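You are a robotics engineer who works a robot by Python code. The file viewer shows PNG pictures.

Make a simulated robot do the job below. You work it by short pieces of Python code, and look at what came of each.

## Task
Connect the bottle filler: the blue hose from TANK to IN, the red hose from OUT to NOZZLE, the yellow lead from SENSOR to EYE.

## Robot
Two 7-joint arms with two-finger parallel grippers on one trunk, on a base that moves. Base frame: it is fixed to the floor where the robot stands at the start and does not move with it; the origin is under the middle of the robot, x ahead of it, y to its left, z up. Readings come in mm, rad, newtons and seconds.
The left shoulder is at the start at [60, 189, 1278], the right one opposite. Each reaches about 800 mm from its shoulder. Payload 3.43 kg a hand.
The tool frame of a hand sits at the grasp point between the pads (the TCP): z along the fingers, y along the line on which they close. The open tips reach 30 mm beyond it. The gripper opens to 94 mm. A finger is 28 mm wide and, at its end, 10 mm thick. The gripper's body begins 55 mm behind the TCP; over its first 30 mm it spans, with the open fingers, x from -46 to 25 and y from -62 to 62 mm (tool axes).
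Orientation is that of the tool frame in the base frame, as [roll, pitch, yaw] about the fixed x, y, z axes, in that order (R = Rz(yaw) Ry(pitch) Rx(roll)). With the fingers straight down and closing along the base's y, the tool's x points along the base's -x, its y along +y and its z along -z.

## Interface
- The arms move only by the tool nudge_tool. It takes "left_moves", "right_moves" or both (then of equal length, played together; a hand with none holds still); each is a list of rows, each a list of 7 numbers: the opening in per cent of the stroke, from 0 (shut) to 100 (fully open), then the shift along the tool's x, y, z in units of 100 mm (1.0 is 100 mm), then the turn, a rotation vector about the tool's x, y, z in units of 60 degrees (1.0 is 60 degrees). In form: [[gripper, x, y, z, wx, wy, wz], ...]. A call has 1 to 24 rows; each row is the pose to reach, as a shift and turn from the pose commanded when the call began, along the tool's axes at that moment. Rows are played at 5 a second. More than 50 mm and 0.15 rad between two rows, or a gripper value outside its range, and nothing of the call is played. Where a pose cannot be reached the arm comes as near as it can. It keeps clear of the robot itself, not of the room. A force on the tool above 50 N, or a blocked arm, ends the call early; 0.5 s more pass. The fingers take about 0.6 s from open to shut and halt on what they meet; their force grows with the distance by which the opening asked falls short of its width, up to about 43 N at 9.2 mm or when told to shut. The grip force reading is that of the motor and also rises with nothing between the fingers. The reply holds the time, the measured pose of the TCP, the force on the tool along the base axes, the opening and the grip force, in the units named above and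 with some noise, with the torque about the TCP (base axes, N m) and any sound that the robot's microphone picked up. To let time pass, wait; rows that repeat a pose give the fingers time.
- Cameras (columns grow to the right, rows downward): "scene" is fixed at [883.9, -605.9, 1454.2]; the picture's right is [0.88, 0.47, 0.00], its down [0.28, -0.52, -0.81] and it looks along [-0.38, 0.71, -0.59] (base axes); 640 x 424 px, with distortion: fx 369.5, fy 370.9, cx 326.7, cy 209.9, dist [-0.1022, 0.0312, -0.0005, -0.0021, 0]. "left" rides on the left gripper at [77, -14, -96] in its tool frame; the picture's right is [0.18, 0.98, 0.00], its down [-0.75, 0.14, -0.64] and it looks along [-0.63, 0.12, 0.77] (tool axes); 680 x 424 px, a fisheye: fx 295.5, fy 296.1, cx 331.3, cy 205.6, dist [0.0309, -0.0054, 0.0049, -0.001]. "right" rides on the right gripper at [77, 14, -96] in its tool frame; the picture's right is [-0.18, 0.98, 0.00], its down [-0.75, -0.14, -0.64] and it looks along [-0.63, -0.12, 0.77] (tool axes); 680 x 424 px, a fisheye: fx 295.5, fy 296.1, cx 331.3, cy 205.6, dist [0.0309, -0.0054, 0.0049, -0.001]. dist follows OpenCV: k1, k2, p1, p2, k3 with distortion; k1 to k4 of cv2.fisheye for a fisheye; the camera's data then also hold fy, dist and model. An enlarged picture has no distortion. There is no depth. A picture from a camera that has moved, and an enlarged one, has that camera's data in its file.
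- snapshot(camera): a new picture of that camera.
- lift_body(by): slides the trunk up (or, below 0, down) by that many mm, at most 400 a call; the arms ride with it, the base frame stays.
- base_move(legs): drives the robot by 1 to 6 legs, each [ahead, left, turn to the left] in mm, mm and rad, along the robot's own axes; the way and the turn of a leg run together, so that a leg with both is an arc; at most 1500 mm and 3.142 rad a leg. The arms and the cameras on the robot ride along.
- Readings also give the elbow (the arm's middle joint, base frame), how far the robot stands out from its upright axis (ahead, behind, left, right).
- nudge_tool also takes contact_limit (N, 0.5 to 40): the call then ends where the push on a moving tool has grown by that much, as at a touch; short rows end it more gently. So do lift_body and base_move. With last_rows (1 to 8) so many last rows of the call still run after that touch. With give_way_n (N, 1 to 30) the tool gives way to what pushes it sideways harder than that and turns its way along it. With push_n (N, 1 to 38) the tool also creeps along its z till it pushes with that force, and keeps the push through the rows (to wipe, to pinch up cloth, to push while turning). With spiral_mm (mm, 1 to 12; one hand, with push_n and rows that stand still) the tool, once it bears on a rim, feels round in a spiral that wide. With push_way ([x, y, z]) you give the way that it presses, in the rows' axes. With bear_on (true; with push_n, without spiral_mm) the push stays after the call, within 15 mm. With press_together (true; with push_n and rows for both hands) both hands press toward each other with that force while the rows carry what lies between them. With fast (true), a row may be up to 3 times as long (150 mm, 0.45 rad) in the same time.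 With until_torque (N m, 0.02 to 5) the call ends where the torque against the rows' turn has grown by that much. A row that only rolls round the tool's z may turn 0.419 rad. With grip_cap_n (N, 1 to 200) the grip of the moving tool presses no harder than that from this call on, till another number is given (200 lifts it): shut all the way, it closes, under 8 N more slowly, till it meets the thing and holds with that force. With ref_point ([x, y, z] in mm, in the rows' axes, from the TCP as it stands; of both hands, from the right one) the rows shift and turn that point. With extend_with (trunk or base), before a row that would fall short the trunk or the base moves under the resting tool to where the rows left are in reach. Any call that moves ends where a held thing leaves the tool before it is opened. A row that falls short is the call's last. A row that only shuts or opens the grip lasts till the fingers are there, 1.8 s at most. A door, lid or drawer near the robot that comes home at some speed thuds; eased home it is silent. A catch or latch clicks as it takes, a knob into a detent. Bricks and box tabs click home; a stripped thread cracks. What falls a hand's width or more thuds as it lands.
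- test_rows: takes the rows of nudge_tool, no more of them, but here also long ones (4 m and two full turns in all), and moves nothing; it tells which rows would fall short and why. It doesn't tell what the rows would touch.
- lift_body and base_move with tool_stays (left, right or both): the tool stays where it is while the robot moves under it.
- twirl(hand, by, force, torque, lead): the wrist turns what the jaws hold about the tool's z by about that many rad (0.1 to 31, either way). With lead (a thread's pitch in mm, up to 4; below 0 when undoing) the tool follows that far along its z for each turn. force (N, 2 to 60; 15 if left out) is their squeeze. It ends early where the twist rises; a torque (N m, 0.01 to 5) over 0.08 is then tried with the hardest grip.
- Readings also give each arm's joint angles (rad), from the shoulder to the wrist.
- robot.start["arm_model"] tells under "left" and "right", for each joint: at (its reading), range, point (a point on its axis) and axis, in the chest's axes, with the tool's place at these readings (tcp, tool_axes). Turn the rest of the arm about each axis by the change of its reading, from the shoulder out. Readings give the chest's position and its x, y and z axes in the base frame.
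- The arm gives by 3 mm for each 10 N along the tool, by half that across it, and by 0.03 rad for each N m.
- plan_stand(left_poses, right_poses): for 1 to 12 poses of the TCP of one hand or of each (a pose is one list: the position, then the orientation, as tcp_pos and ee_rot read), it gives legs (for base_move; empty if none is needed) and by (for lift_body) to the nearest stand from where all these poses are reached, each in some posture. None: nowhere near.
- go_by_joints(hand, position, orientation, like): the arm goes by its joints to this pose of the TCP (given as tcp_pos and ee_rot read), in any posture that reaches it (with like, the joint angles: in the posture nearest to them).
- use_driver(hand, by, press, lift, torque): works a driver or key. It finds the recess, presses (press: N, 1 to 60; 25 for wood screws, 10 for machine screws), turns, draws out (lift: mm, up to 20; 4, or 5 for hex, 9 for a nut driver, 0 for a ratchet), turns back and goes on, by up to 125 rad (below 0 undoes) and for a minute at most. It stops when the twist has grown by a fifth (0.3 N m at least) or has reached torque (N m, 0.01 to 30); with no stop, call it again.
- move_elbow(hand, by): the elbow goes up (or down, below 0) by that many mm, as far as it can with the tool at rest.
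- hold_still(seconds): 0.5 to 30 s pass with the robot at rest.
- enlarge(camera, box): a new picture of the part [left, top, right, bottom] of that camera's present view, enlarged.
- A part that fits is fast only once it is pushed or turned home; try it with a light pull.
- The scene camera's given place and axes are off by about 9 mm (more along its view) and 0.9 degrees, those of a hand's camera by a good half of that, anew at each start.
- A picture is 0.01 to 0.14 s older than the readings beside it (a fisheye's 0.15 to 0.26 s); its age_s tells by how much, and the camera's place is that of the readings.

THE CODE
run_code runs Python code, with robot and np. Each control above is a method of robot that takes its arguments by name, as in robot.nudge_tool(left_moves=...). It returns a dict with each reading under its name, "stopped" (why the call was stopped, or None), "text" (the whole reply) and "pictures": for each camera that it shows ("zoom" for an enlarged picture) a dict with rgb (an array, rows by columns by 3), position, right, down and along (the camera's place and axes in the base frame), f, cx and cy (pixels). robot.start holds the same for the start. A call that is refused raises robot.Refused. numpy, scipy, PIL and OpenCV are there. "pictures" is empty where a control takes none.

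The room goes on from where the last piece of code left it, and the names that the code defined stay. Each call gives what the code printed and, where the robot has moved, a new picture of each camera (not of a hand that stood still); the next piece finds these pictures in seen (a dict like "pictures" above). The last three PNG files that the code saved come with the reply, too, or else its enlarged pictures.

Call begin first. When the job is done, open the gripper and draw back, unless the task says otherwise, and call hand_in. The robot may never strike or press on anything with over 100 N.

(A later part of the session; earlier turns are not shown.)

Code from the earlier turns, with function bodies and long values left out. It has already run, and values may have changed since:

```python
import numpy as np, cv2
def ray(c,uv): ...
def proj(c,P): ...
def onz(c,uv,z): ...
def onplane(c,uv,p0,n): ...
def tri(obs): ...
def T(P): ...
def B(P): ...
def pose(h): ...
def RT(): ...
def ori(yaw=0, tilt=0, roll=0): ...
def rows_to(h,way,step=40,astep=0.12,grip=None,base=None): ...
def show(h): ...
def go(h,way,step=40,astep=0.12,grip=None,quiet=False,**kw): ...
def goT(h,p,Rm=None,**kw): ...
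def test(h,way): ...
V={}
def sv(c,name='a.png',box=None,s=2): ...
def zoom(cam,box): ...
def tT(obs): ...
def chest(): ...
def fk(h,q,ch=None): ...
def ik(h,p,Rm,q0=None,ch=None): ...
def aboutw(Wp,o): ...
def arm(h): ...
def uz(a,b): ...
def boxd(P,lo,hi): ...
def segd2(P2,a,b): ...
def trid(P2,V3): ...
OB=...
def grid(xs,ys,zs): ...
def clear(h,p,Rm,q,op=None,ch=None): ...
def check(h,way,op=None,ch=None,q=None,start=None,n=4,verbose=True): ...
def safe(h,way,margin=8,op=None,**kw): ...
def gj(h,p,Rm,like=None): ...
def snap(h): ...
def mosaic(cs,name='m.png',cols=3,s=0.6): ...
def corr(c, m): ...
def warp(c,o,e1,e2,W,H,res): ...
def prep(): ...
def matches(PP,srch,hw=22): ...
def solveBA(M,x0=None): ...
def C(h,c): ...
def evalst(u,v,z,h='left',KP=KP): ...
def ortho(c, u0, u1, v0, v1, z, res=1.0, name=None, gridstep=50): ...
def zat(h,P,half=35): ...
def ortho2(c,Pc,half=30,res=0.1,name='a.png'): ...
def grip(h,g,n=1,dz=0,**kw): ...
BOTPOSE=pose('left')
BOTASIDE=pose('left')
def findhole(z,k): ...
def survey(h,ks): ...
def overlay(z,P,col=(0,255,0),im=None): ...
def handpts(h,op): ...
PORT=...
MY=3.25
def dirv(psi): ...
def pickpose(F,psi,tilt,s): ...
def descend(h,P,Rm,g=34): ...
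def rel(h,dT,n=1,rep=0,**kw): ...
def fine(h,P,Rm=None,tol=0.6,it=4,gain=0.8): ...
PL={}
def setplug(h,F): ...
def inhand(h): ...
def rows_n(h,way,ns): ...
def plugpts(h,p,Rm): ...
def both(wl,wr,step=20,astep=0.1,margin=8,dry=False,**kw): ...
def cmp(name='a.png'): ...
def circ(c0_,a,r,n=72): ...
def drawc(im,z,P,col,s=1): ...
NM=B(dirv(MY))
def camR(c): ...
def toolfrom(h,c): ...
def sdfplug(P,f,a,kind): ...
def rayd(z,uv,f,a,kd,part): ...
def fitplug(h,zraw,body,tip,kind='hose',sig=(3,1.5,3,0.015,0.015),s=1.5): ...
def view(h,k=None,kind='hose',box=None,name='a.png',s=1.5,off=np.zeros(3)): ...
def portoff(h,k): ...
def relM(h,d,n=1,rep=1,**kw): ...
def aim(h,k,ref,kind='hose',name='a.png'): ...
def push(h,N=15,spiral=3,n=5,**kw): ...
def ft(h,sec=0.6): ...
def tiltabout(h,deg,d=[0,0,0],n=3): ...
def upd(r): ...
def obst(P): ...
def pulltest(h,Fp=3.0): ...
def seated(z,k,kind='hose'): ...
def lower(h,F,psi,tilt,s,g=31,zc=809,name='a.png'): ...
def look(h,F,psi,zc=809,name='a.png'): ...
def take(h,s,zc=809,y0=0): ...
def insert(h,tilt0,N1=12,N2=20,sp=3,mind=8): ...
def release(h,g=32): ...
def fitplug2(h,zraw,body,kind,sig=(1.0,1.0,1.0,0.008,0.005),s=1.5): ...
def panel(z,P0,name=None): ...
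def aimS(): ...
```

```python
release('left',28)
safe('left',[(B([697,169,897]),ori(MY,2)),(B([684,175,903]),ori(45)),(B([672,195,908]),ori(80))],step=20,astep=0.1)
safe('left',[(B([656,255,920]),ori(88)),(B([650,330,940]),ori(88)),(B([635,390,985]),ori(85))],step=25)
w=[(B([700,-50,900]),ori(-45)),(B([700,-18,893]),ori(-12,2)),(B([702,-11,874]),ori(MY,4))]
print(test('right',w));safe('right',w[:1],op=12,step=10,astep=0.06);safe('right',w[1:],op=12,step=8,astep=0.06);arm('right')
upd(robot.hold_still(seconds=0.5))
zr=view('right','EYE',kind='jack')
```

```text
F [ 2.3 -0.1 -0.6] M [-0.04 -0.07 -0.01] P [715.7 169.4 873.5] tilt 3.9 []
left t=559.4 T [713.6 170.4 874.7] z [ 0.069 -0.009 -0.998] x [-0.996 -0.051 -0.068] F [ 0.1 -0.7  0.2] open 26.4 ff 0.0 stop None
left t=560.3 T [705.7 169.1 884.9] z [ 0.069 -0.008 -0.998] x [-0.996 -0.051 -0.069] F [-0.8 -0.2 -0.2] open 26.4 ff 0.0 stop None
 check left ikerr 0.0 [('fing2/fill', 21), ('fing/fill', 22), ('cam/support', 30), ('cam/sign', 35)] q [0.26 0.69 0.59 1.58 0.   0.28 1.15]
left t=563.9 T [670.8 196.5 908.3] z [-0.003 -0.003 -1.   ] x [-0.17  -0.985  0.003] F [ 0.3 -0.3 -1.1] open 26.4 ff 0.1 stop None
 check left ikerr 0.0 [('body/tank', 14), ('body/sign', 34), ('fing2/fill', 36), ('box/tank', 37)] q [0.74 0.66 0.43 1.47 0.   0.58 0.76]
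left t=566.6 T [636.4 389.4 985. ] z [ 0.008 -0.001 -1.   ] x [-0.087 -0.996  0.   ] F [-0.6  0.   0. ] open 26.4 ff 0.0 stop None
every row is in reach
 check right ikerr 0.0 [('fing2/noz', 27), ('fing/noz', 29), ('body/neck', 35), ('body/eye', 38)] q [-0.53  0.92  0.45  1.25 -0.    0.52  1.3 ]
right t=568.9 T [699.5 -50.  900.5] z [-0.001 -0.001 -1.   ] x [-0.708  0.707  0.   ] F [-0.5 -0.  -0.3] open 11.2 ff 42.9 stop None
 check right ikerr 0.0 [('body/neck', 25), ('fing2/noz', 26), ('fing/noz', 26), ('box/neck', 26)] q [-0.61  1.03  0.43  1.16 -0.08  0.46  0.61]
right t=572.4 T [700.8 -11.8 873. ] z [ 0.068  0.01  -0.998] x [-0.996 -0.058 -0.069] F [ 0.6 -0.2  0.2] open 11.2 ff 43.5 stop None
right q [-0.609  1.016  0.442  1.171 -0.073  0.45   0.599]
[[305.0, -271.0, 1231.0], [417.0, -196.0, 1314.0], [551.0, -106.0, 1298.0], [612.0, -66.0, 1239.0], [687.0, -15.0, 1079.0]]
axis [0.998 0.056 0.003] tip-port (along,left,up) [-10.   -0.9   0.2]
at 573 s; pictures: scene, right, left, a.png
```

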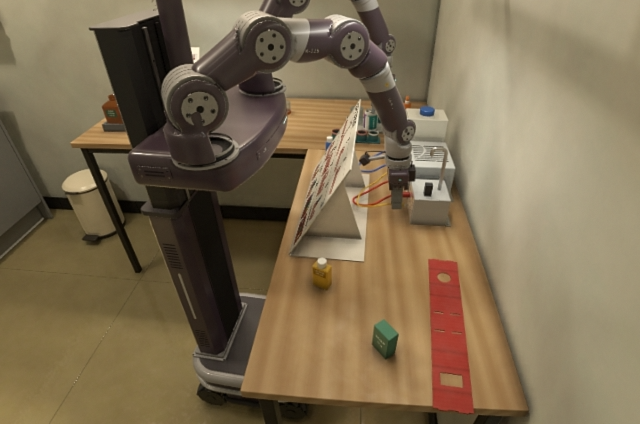

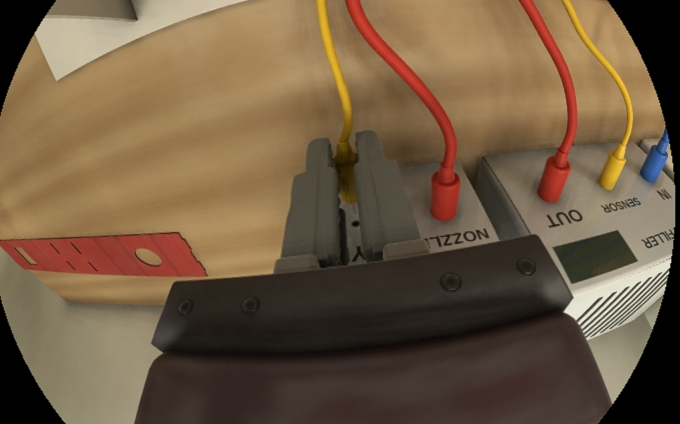

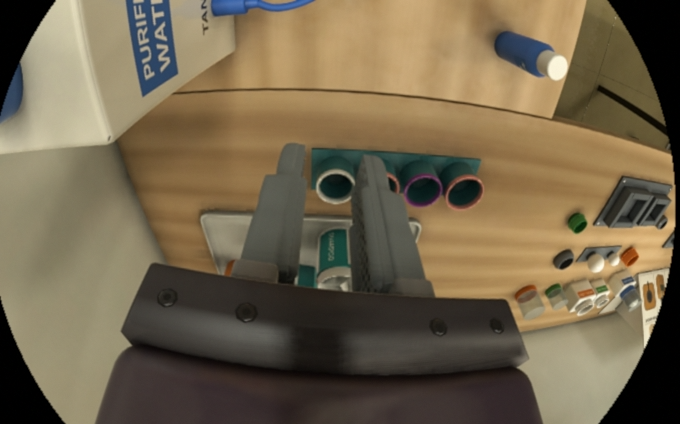

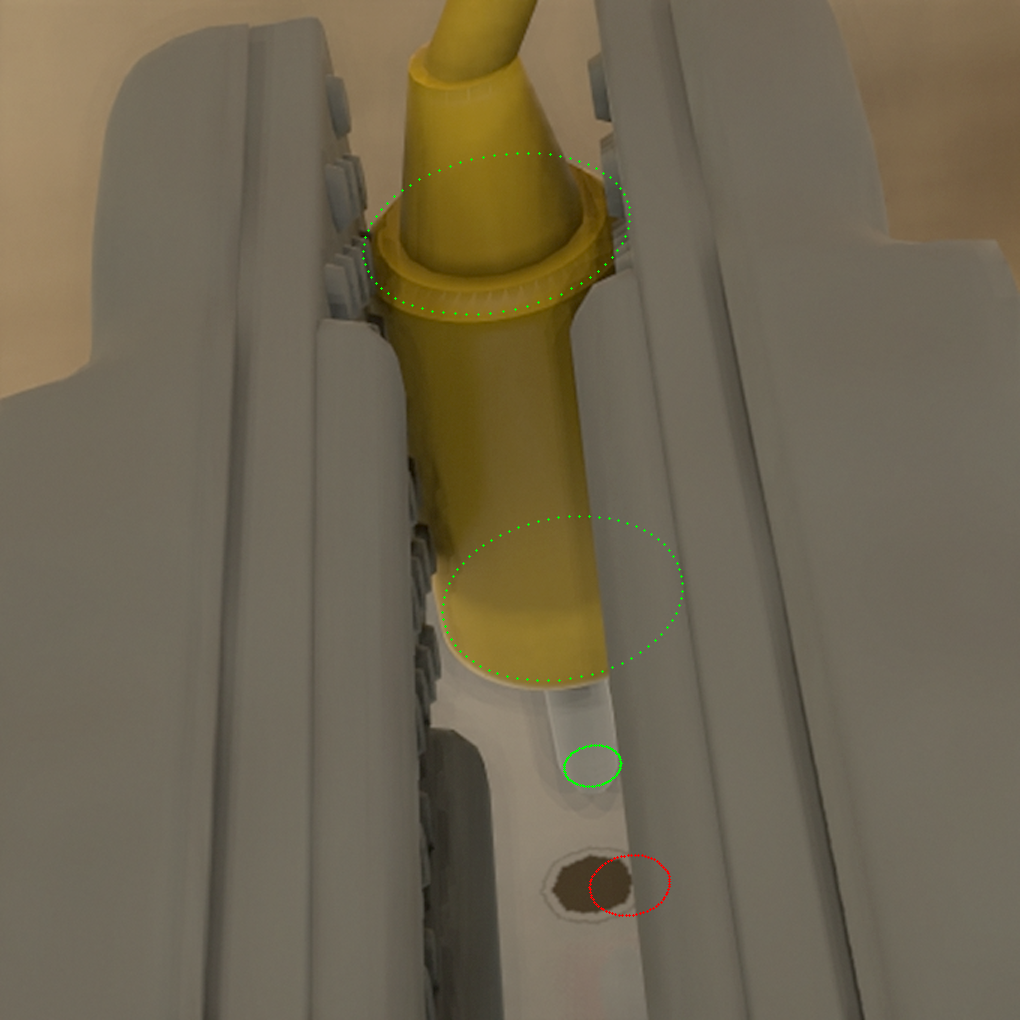

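```python
PL['right']=(PL['right'][0]+[-0.25,-0.1,-0.3],PL['right'][1])
relM('right',[6.5,-1.3,-0.5],n=4);show('right')
upd(robot.hold_still(seconds=0.5))
zr=view('right','EYE',kind='jack')
```

```text
right t=573.9 T [708.5 -13.  872.8] z [ 0.068  0.01  -0.998] x [-0.996 -0.058 -0.069] F [ 0.6 -0.4 -0.2] open 11.2 ff 43.2 stop None
axis [0.998 0.056 0.   ] tip-port (along,left,up) [-2.6 -1.8  0.1]
at 574 s; pictures: scene, right, a.png
```

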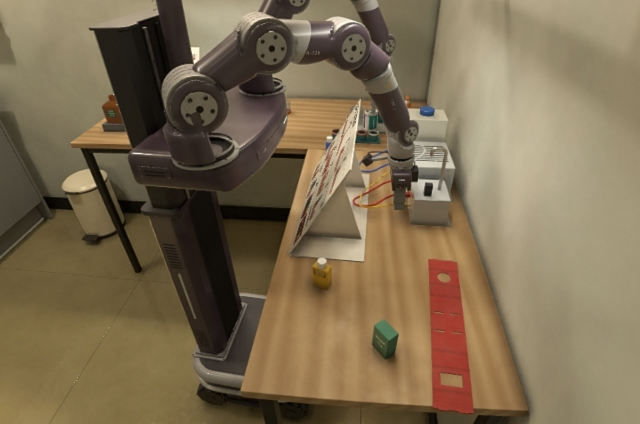

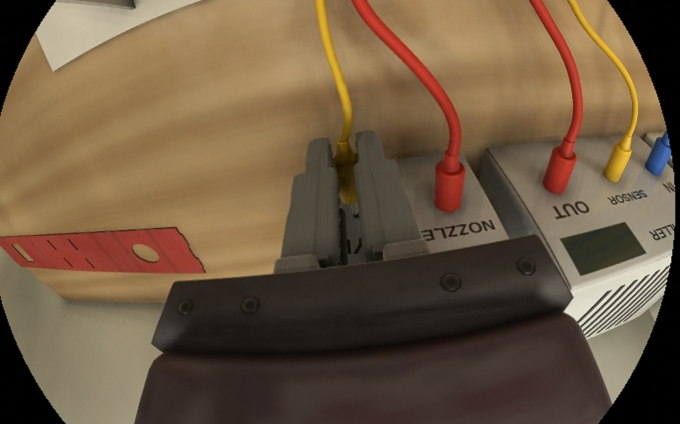

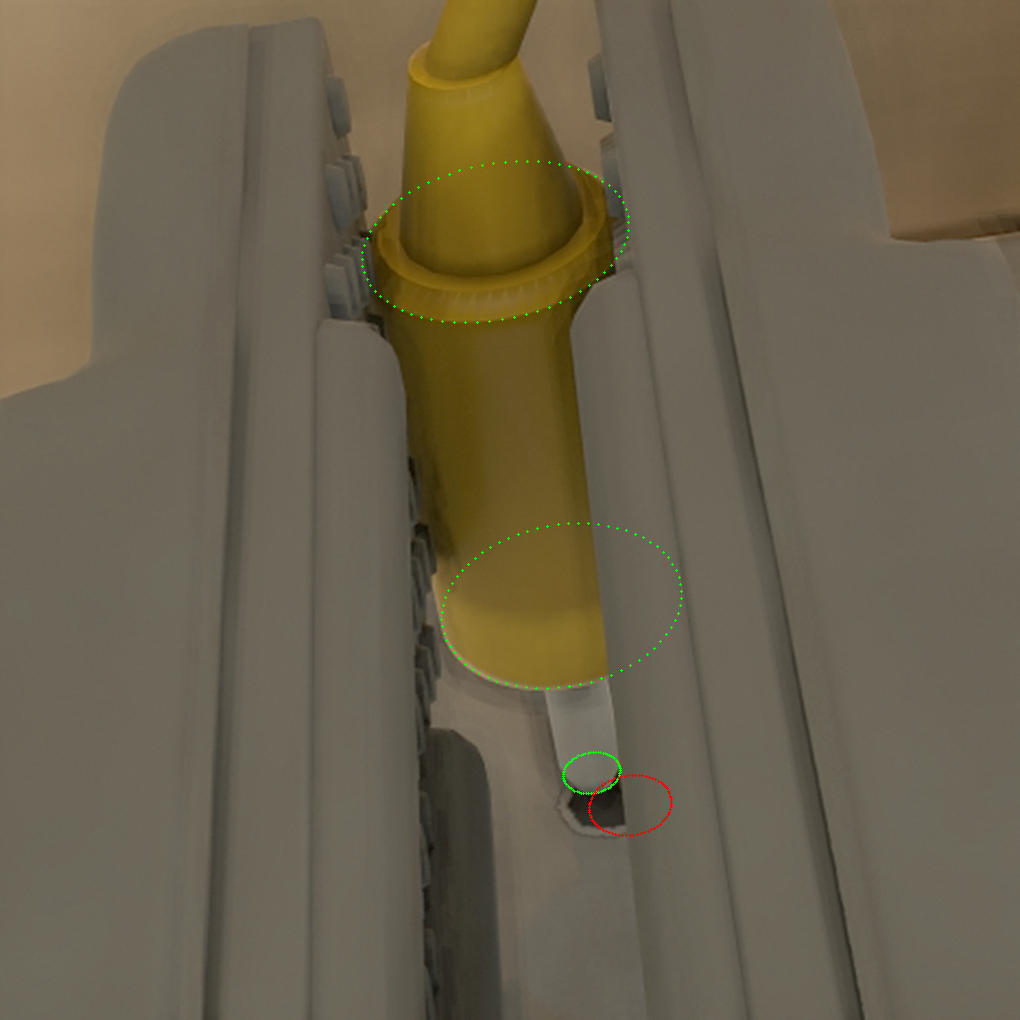

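```python
ok=insert('right',4,N1=10,N2=12)
if ok: ok=pulltest('right',Fp=1.8)
zr=view('right','EYE',kind='jack')
```

```text
>> 578.9 heard: snap
right joints allow a turn about the tool's z of: [2.443, -3.491]
the right tool went since the first touch: [6.4, 2.6, 1.2]
heard: snap
stops so far: 5
stopped in row 5 (right hand): it sank and bears again, or is held from two sides; the commanded pose is now the measured one
right t=578.9 T [722.9 -11.4 876.3] z [ 0.031  0.01  -0.999] x [-0.998 -0.055 -0.032] F [-3.3  0.3  1. ] open 11.2 ff 43.4 stop stopped in row 5 (right hand): it sank and bears again, or is held from two sides; the commanded pose is now the measured one
moved [14.7  0.7  3.4] torque [ 0.012 -0.026  0.03 ]
None []
  F [-2.5 -2.1  3.1] M [-0.09  0.   -0.08] P [722.8 -11.1 873.8] tilt 4.1 []
right joints allow a turn about the tool's z of: [2.443, -3.491]
stops so far: 5
right t=582.0 T [723.2 -11.2 874.1] z [ 0.061  0.011 -0.998] x [-0.997 -0.053 -0.062] F [-11.9   0.1   1.8] open 11.2 ff 42.6 stop None
moved [ 0.4 -0.2  0.3] torque [ 0.005  0.19  -0.03 ]
  F [-11.6   0.8   2.2] M [ 0.03  0.19 -0.01] P [723.2 -11.2 874.1] tilt 3.6 []
total 14.956586053769811
  F [-12.2   0.5   2.7] M [0.04 0.21 0.04] P [723.2 -11.2 874.1] tilt 3.6 []
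  F [-9.7  0.3  3.9] M [-0.01  0.13 -0.01] P [723.1 -11.2 874. ] tilt 3.7 []
  F [-7.4  0.8  1.5] M [0.   0.11 0.  ] P [723.1 -11.2 874. ] tilt 3.7 []
  F [-2.8  0.8  0.4] M [-0.01  0.09  0.02] P [723.  -11.3 873.9] tilt 4.0 []
  F [-2.  -3.3 -3. ] M [-0.04  0.13 -0.05] P [723.  -11.1 873.9] tilt 3.9 []
  F [-0.6 -2.1  0. ] M [-0.06  0.03 -0.1 ] P [722.9 -11.1 873.8] tilt 4.1 []
  F [ 1.5 -3.5 -0.2] M [-0.07 -0.03 -0.1 ] P [722.9 -11.1 873.7] tilt 4.3 []
  F [ 3.2  0.5 -0.5] M [ 0.03 -0.01 -0.05] P [722.9 -11.2 873.7] tilt 4.4 []
held 3.243679944270169 moved 0.5
axis [0.999 0.05  0.007] tip-port (along,left,up) [11.3 -2.   1.5]
at 591 s; pictures: scene, right, a.png
```

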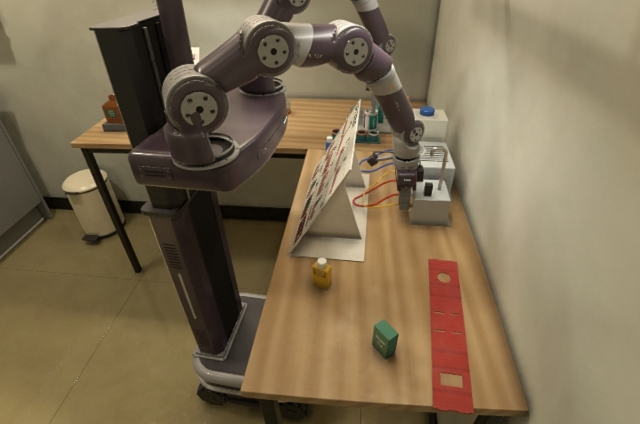

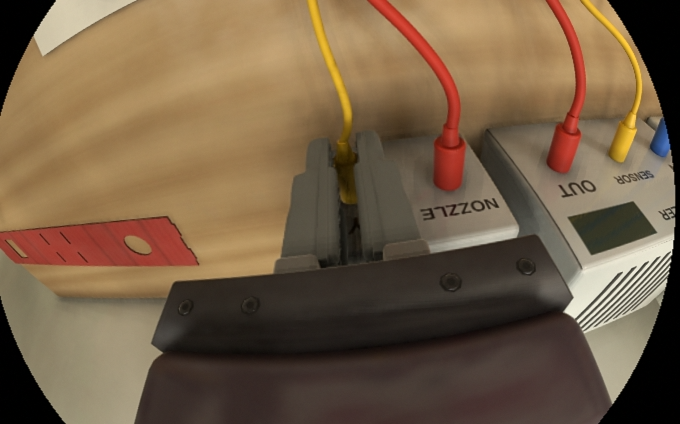

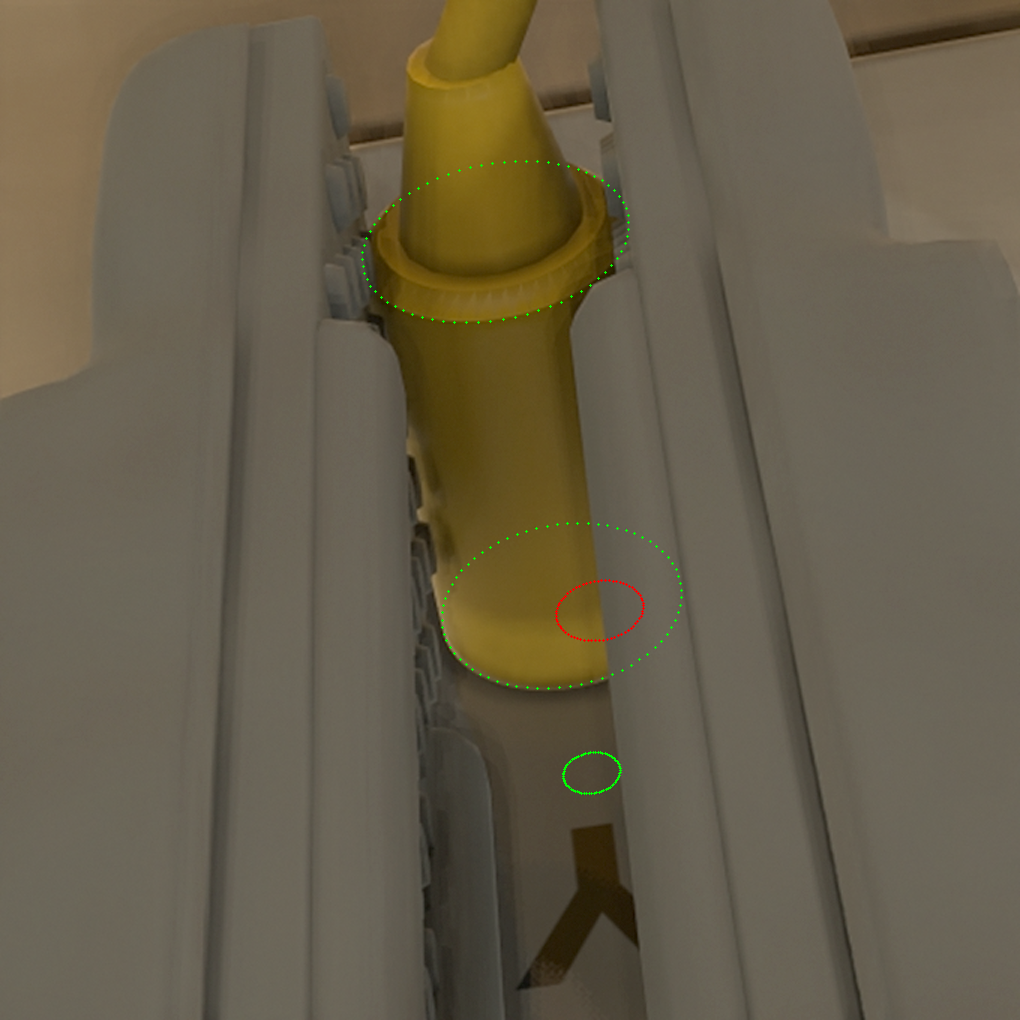

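```python
release('right',28)
safe('right',[(B([704,-12,900]),ori(MY,2)),(B([700,-60,905]),ori(40)),(B([690,-70,940]),ori(88))],step=15,astep=0.1)
grip('right',100);upd(robot.hold_still(seconds=0.5))
ims=[]
for k,kind in [('EYE','jack'),('NOZZLE','hose'),('OUT','hose'),('SENSOR','jack')]:
    ims.append({'rgb':(255*(zat('right',B(PORT[k])-12*NM,24)['rgb']/255.)**0.7).astype(np.uint8)})
mosaic(ims,cols=2,s=0.8)
```

```text
F [ 2.5  1.3 -0.1] M [ 0.03 -0.02 -0.02] P [722.8 -11.3 873.7] tilt 4.4 []
right t=592.8 T [722.  -11.5 873.7] z [ 0.073  0.014 -0.997] x [-0.996 -0.051 -0.074] F [0.  0.4 0.1] open 26.3 ff 0.1 stop None
right t=593.9 T [711.7 -13.3 883.1] z [ 0.075  0.014 -0.997] x [-0.996 -0.051 -0.076] F [0.1 0.2 0. ] open 26.3 ff 0.1 stop None
 check right ikerr 0.0 [('box/neck', 25), ('fing/noz', 25), ('fing2/noz', 30), ('cam/sign', 36)] q [-0.5   0.77  0.47  1.38  0.    0.52 -1.06]
right t=598.0 T [691.4 -68.8 941.8] z [ 0.001  0.001 -1.   ] x [-0.032 -0.999 -0.001] F [ 0.4 -0.7 -1. ] open 26.3 ff 0.1 stop None
right t=598.7 T [691.7 -68.5 942. ] z [-0.002 -0.001 -1.   ] x [-0.032 -0.999  0.001] F [-0.2  0.4  0.8] open 94.0 ff 0.1 stop None
at 599 s; pictures: scene, right, m.png
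```

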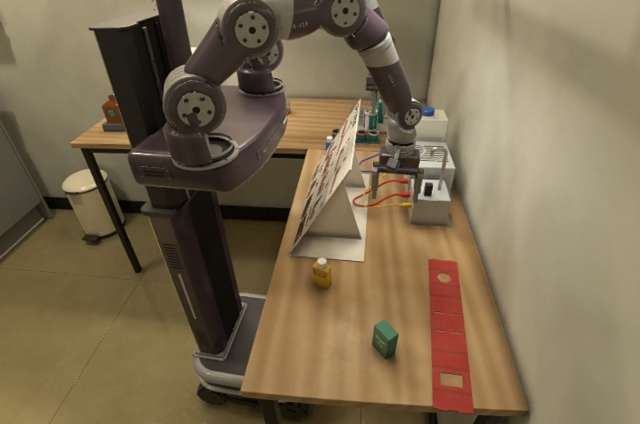

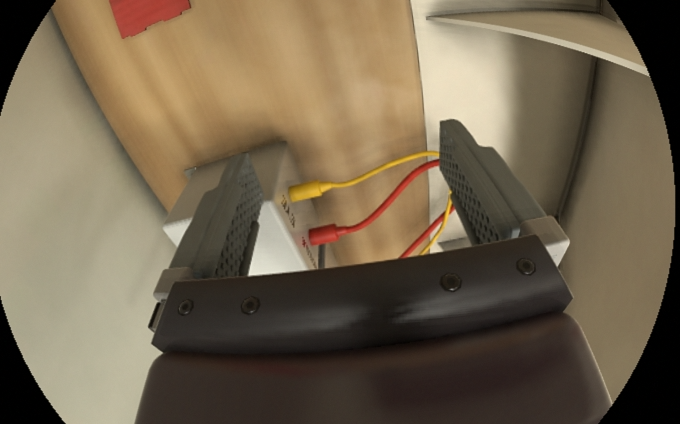

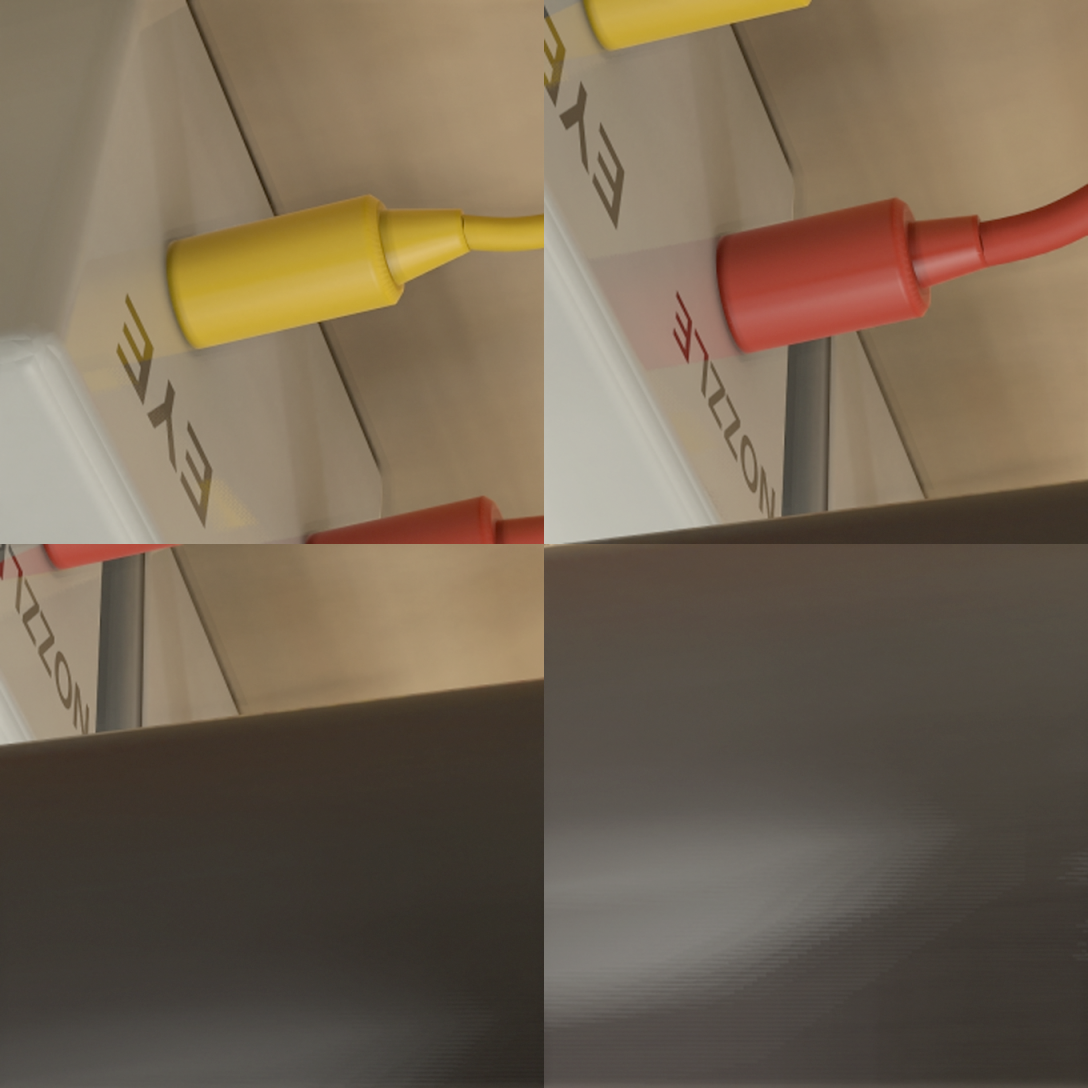

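```python
safe('right',[(B([690,-200,960]),ori(70)),(B([670,-330,1020]),ori(0))],step=30,astep=0.12)
r=upd(robot.base_move(legs=[[-85,-65,0]],tool_stays='left'));print(r['stopped'],T([*r['robot x, y, heading'][:2],0]));show('left');show('right');arm('left')
assert not r['stopped']
grip('left',100)
safe('left',[(B([620,395,985]),ori(0)),(B([620,380,985]),ori(-90))],astep=0.14)
safe('left',[(B([645,330,965]),ori(-90)),(B([652,245,960]),ori(-90))],step=20)
V['loop1']=snap('left')
ims=[]
for k in ['OUT','SENSOR','IN','TANK']:
    ims.append({'rgb':(255*(zat('left',B(PORT[k])-12*NM,24)['rgb']/255.)**0.7).astype(np.uint8)})
mosaic(ims,cols=2,s=0.8)
_=ortho(C('left',V['loop1']),500,760,100,360,840,res=0.4,name='a.png')
```

```text
check right ikerr 0.0 [('body/sign', 40), ('fing/support', 48), ('elbow/lamp', 49), ('fing2/support', 51)] q [ 0.14  0.4   0.53  1.71  0.    0.51 -0.16]
right t=603.0 T [ 668.2 -330.6 1018.6] z [ 0.004  0.008 -1.   ] x [-1.    -0.005 -0.004] F [-0.2  0.8 -0.1] open 94.0 ff 0.1 stop None
None [ 158.143 -138.863    0.   ]
left t=605.7 T [634.9 390.6 985. ] z [ 0.006  0.002 -1.   ] x [-0.087 -0.996 -0.002] F [0.6 0.4 0.1] open 26.4 ff 0.2 stop None
right t=605.7 T [ 582.4 -392.8 1018.6] z [ 0.005  0.005 -1.   ] x [-1.     0.003 -0.005] F [-0.1  0.7  0.2] open 94.0 ff 0.1 stop None
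left q [0.721 1.049 0.197 0.974 0.003 0.918 0.778]
[[225.0, 43.0, 1232.0], [330.0, 132.0, 1311.0], [453.0, 236.0, 1329.0], [522.0, 294.0, 1304.0], [634.0, 389.0, 1193.0]]
left t=607.0 T [635.3 390.5 985.4] z [ 0.004  0.001 -1.   ] x [-0.087 -0.996 -0.001] F [-0.5  0.8 -0.7] open 94.0 ff 0.1 stop None
 check left ikerr 0.0 [('fing2/tank', 33), ('fing/tank', 38), ('body/tank', 46), ('fing2/lefttab', 60)] q [ 0.72  0.97  0.25  1.07  0.    0.85 -2.28]
left t=612.1 T [621.1 378.7 984.2] z [-0.002  0.003 -1.   ] x [-0.002  1.     0.003] F [ 0.   0.1 -0.4] open 94.0 ff 0.1 stop None
 check left ikerr 0.0 [('body/sign', 10), ('fing2/tank', 16), ('body/tank', 19), ('fing/tank', 21)] q [ 0.46  0.84  0.39  1.26  0.    0.66 -2.01]
left t=614.2 T [650.9 247.1 963.9] z [ 0.001 -0.003 -1.   ] x [ 0.005  1.    -0.003] F [ 0.8 -0.2 -0.3] open 94.0 ff 0.1 stop None
at 615 s; pictures: scene, right, left, m.png, a.png
```

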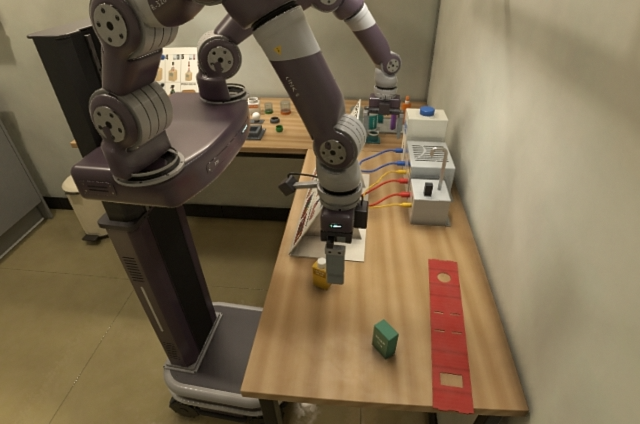

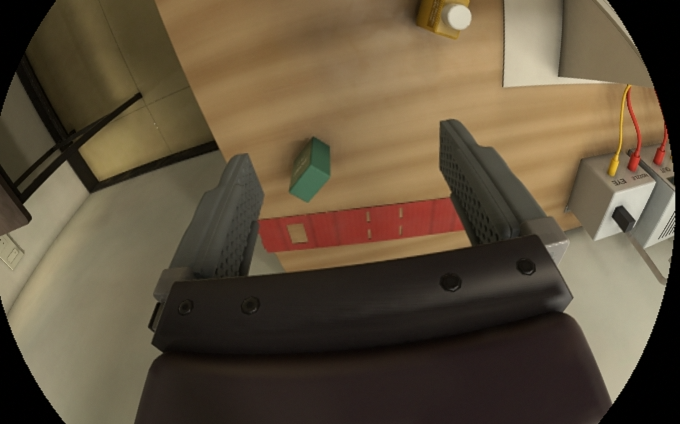

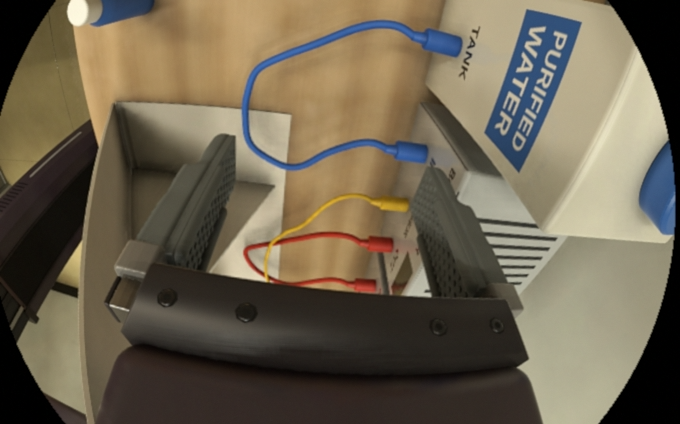

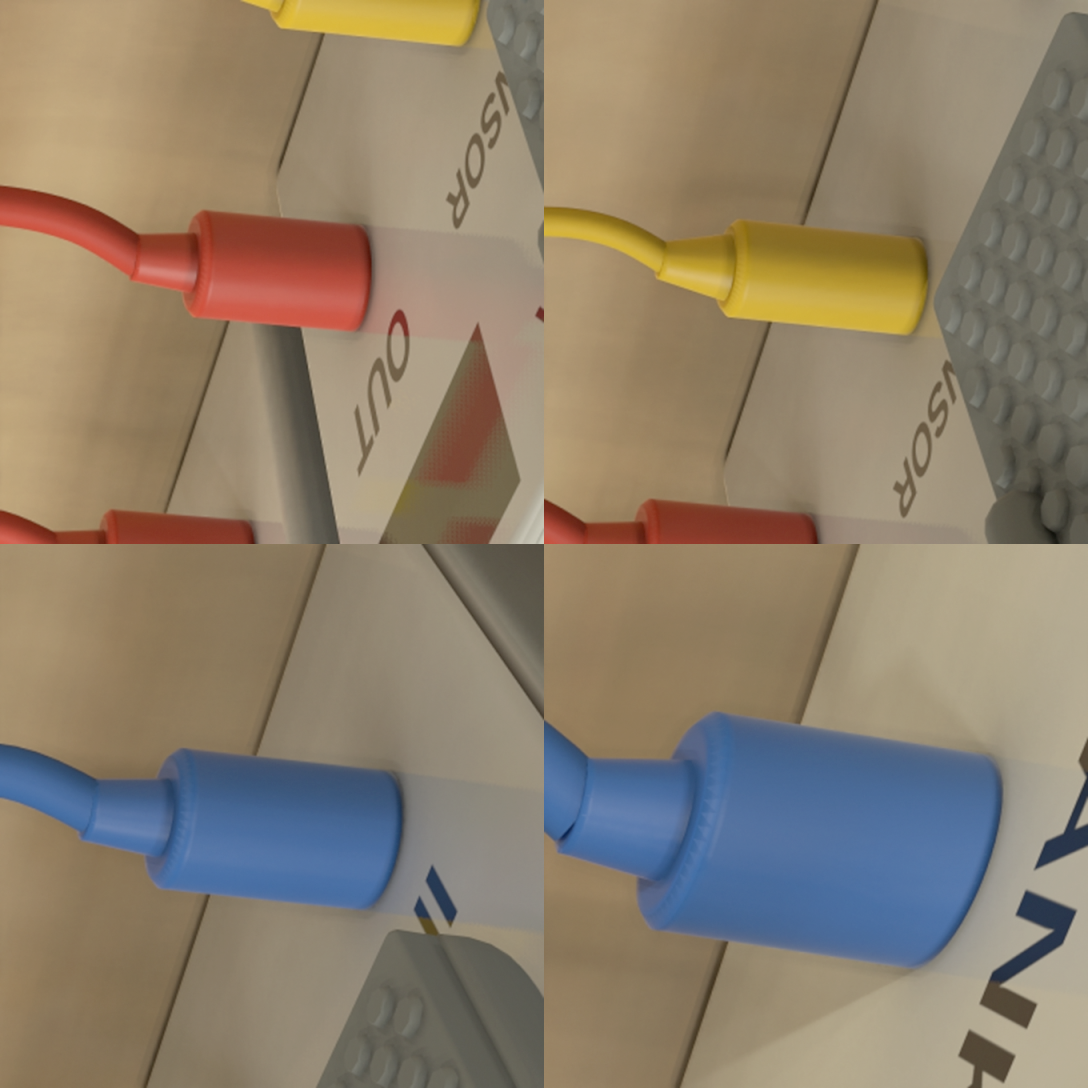

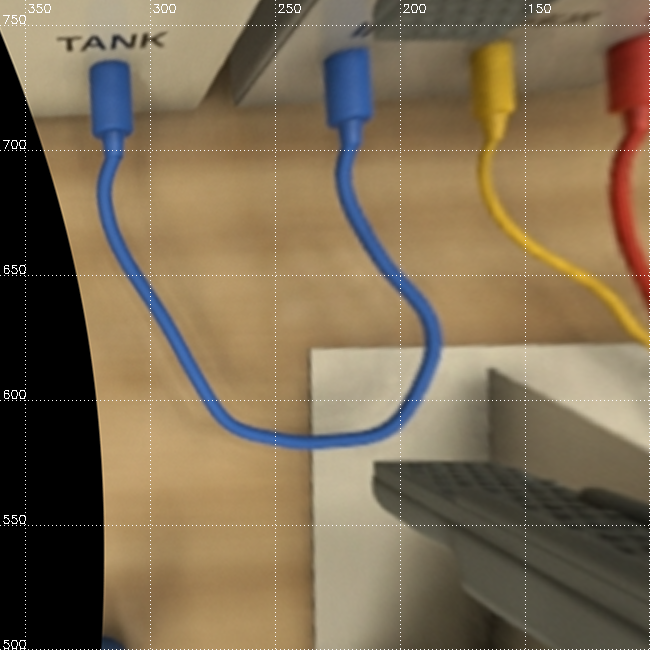

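```python
import inspect
show('left'); show('right')
print(OB)
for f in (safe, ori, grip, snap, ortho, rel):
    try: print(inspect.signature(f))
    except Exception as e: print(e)
print(BOTPOSE, BOTASIDE)
r=robot.snapshot(camera='scene')
from PIL import Image
Image.fromarray(r['pictures']['scene']['rgb']).resize((1280,848)).save('s.png')
```

```text
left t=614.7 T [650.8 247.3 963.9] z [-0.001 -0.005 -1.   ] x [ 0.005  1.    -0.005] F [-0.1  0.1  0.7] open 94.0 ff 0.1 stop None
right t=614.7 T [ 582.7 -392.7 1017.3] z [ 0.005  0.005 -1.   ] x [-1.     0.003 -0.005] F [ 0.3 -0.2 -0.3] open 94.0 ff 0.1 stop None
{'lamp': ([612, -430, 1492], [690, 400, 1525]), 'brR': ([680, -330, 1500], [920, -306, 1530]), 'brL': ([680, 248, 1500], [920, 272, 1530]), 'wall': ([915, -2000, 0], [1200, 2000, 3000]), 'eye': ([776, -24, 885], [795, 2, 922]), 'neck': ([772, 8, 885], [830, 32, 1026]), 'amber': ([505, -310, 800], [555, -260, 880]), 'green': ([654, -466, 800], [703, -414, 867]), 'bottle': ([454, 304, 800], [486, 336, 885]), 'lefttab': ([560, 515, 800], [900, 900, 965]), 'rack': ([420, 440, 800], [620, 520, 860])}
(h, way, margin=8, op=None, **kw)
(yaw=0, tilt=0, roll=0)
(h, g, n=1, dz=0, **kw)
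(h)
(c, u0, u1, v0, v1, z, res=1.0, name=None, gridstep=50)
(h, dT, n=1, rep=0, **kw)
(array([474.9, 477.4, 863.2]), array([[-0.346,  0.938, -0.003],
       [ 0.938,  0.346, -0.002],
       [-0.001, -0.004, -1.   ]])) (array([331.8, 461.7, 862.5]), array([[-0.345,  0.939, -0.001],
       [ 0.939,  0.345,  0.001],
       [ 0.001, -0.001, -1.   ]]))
at 615 s; pictures: s.png
```

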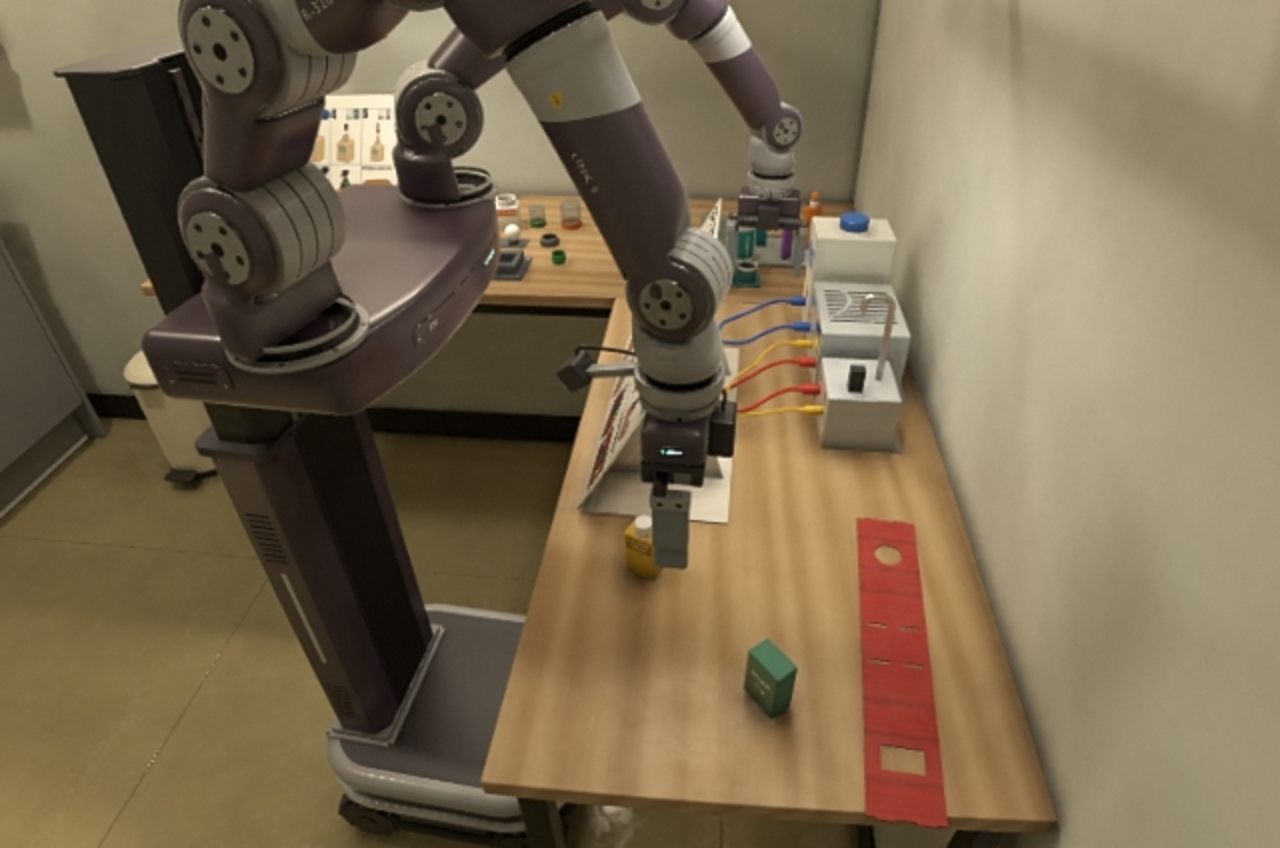

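```python
print(T(BOTPOSE[0]), T(BOTASIDE[0]))
Rb=ori(-90)
r=safe('left',[(B([645,330,965]),Rb),(B([600,330,975]),Rb)],margin=5)
show('left')
c=C('left',snap('left')) if False else None
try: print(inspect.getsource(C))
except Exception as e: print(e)
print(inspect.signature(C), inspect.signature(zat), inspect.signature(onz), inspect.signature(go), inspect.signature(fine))
```

```text
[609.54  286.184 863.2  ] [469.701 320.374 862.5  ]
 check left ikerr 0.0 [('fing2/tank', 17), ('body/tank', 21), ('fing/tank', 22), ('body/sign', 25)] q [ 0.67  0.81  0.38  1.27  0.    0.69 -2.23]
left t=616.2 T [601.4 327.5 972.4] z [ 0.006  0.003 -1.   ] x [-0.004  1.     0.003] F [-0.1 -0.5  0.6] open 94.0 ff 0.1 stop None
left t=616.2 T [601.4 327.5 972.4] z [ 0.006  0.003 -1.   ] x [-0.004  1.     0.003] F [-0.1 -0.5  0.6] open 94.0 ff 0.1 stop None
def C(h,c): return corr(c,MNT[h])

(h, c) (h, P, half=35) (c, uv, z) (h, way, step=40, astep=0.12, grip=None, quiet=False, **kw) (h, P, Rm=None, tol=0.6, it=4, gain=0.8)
at 616 s; pictures: scene, left
```

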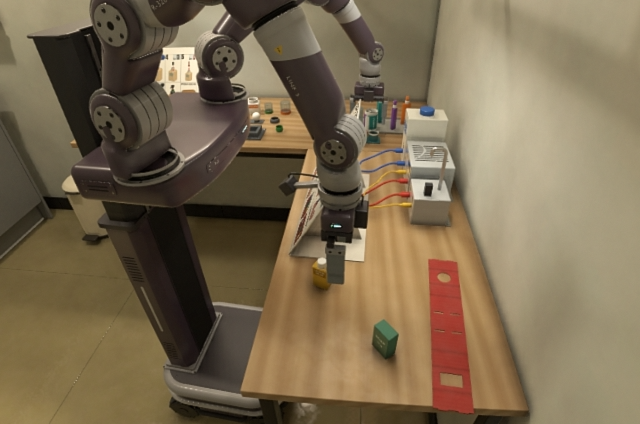

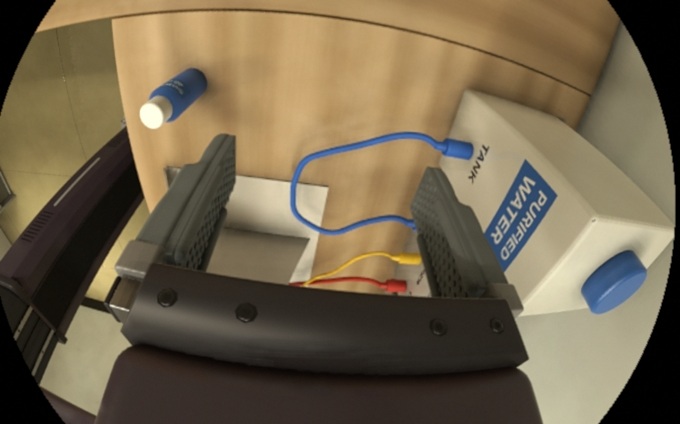

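```python
cA=C('left',seen['left'])
r=safe('left',[(B([530,330,975]),Rb)],margin=5)
s=snap('left')
print(type(s), s.keys() if hasattr(s,'keys') else None)
cB=C('left',s)
ortho(cA,420,760,150,420,843,2.0,'oA.png')
ortho(cB,420,760,150,420,843,2.0,'oB.png')
```

```text
check left ikerr 0.0 [('fing/bottle', 60), ('box/sign', 60), ('wrist/sign', 76), ('body/sign', 83)] q [ 0.78  0.63  0.5   1.49  0.    0.53 -2.33]
left t=617.8 T [529.6 330.7 975.7] z [-0.006  0.002 -1.   ] x [-0.004  1.     0.002] F [ 0.3  0.2 -0.7] open 94.0 ff 0.1 stop None
<class 'dict'> dict_keys(['position', 'right', 'down', 'along', 'f', 'cx', 'cy', 'fy', 'dist', 'model', 'age_s', 'rgb'])
at 618 s; pictures: scene, left, oA.png, oB.png
```

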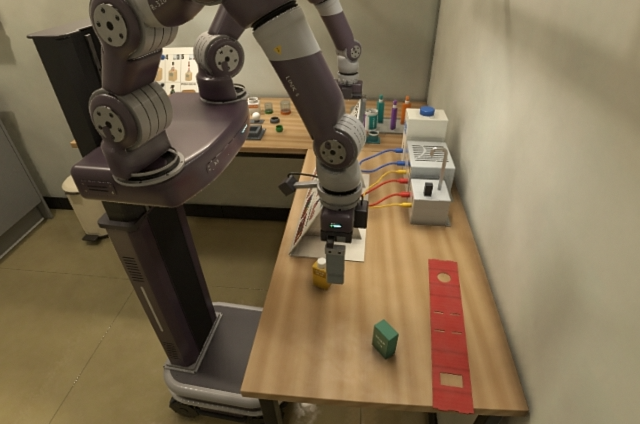

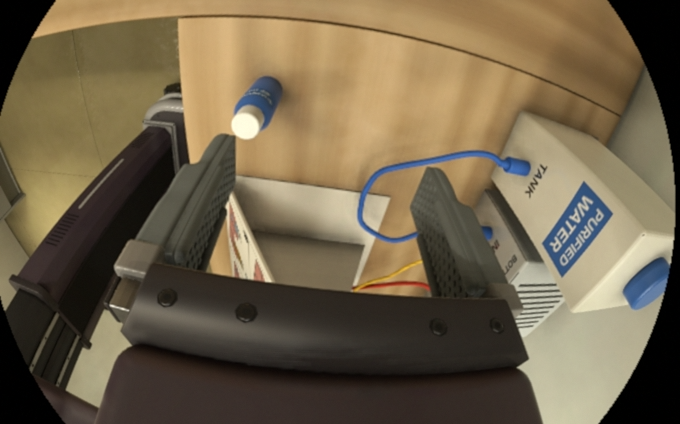

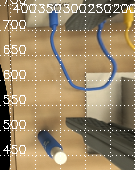

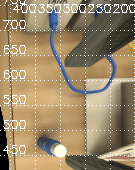

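```python
ortho(cA,420,760,150,420,843,0.4,'oA.png')
ortho(cB,420,760,150,420,843,0.4,'oB.png')
for c,uv in ((cA,(152,115)),(cB,(246,124))):
    print(T(onz(c,uv,883)))
```

```text
[470.81  319.858 883.   ]
[469.232 321.334 883.   ]
at 618 s; pictures: oA.png, oB.png
```

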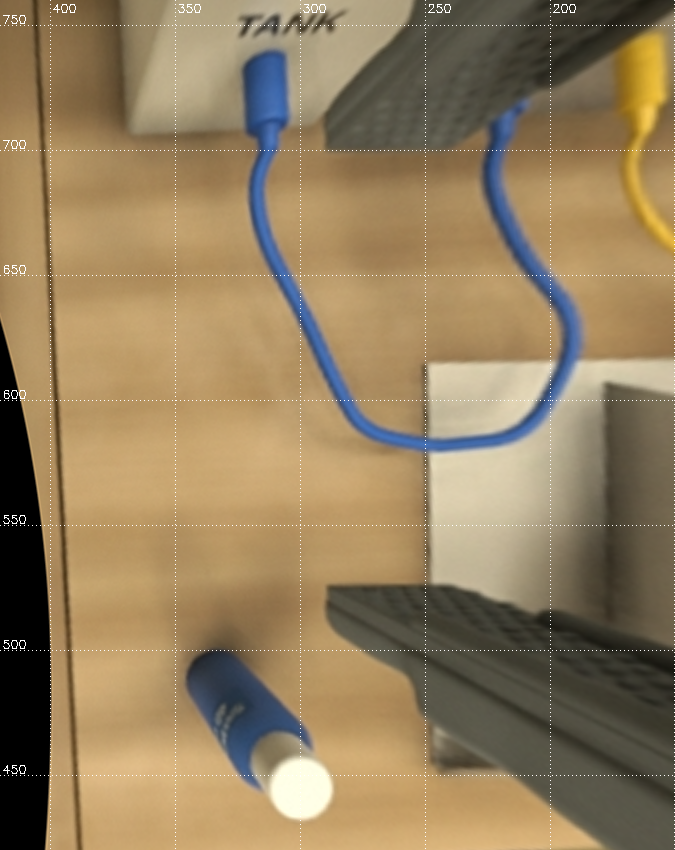

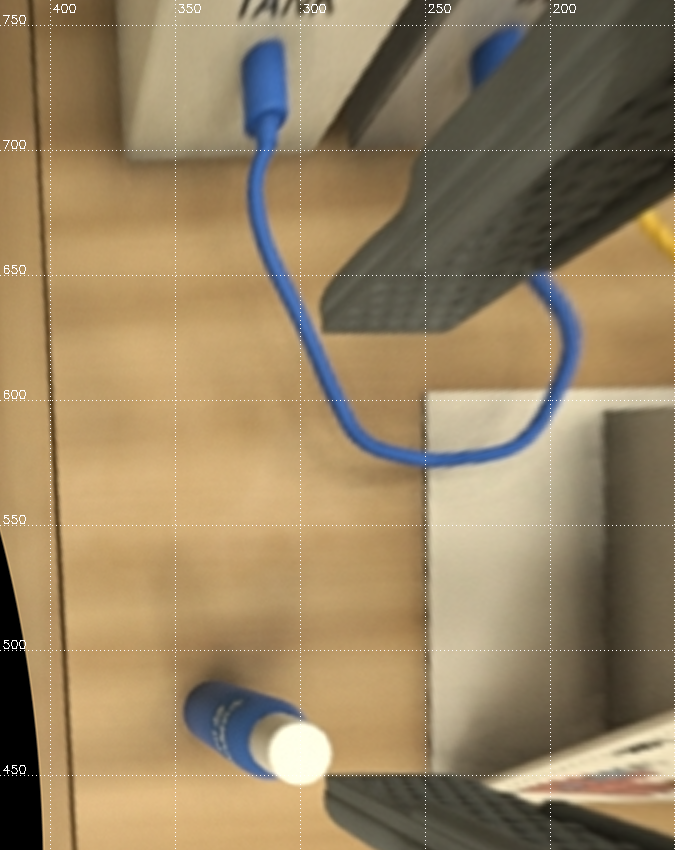

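```python
OB.pop('bottle',None)
r=safe('left',[(B([469.8,320.5,960]),Rb)],margin=5,grip=62)
fine('left',B([469.8,320.5,930]),Rb)
r=safe('left',[(B([469.8,320.5,870]),Rb)],margin=5,grip=62,step=15,contact_limit=4)
show('left')
```

```text
check left ikerr 0.0 [('box/sign', 64), ('body/sign', 79), ('fing/sign', 85), ('fing2/sign', 85)] q [ 0.86  0.53  0.59  1.64  0.    0.37 -2.42]
left t=619.2 T [468.5 317.8 960.7] z [-0.001  0.002 -1.   ] x [0.004 1.    0.002] F [ 0.1 -0.4  0.5] open 58.0 ff 0.0 stop None
Traceback (most recent call last):
  File "code122", line 3, in <module>
    fine('left',B([469.8,320.5,930]),Rb)
    ~~~~^^^^^^^^^^^^^^^^^^^^^^^^^^^^^^^^
  File "code59", line 11, in fine
    r=upd(robot.nudge_tool(**{h+'_moves':[row,row]}))
          ~~~~~~~~~~~~~~~~^^^^^^^^^^^^^^^^^^^^^^^^^^
Refused: row 1 steps farther than a row can; nothing moved
at 619 s; pictures: scene, left
```

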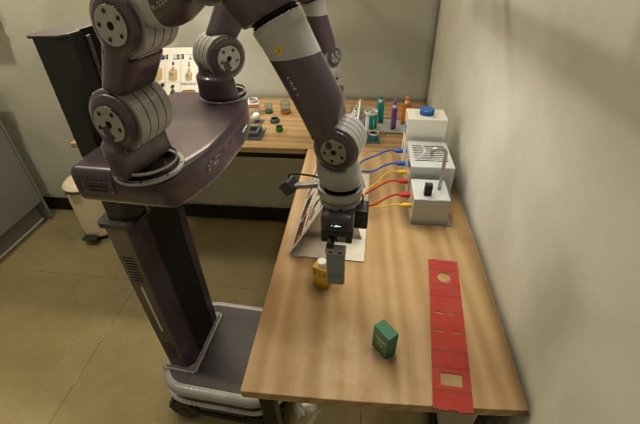

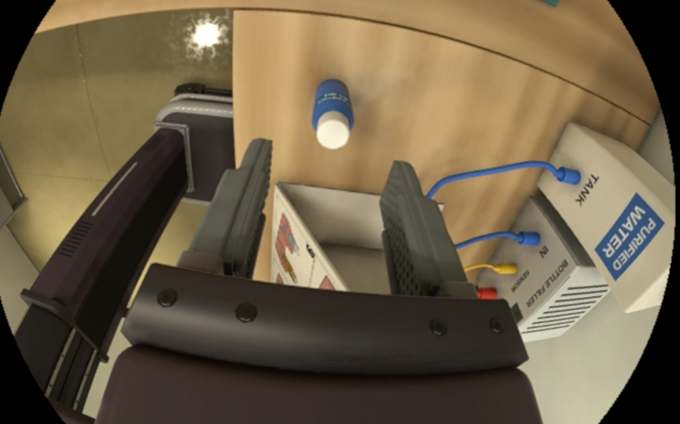

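```python
print(T(onz(C('left',seen['left']),(332,131),883)))
r=safe('left',[(B([469.8,320.5,925]),Rb)],margin=5,grip=62,step=20)
r=safe('left',[(B([469.8,320.5,870]),Rb)],margin=5,grip=62,step=15,contact_limit=4)
show('left')
```

```text
[468.723 320.665 883.   ]
 check left ikerr 0.0 [('box/sign', 64), ('body/sign', 76), ('fing2/sign', 83), ('fing/sign', 83)] q [ 0.86  0.63  0.62  1.58  0.    0.31 -2.42]
left t=620.2 T [469.6 322.7 923.8] z [ 0.004 -0.002 -1.   ] x [ 0.004  1.    -0.002] F [-0.4  0.6  0.1] open 58.0 ff 0.0 stop None
 check left ikerr 0.0 [('box/sign', 54), ('body/sign', 76), ('wrist/sign', 82), ('fing2/sign', 85)] q [ 0.86  0.79  0.65  1.48  0.    0.23 -2.42]
left t=623.5 T [472.  319.9 871.4] z [ 0.003 -0.004 -1.   ] x [ 0.004  1.    -0.004] F [-0.5 -0.2  0.6] open 58.0 ff 0.0 stop None
left t=623.5 T [472.  319.9 871.4] z [ 0.003 -0.004 -1.   ] x [ 0.004  1.    -0.004] F [-0.5 -0.2  0.6] open 58.0 ff 0.0 stop None
at 624 s; pictures: scene, left
```

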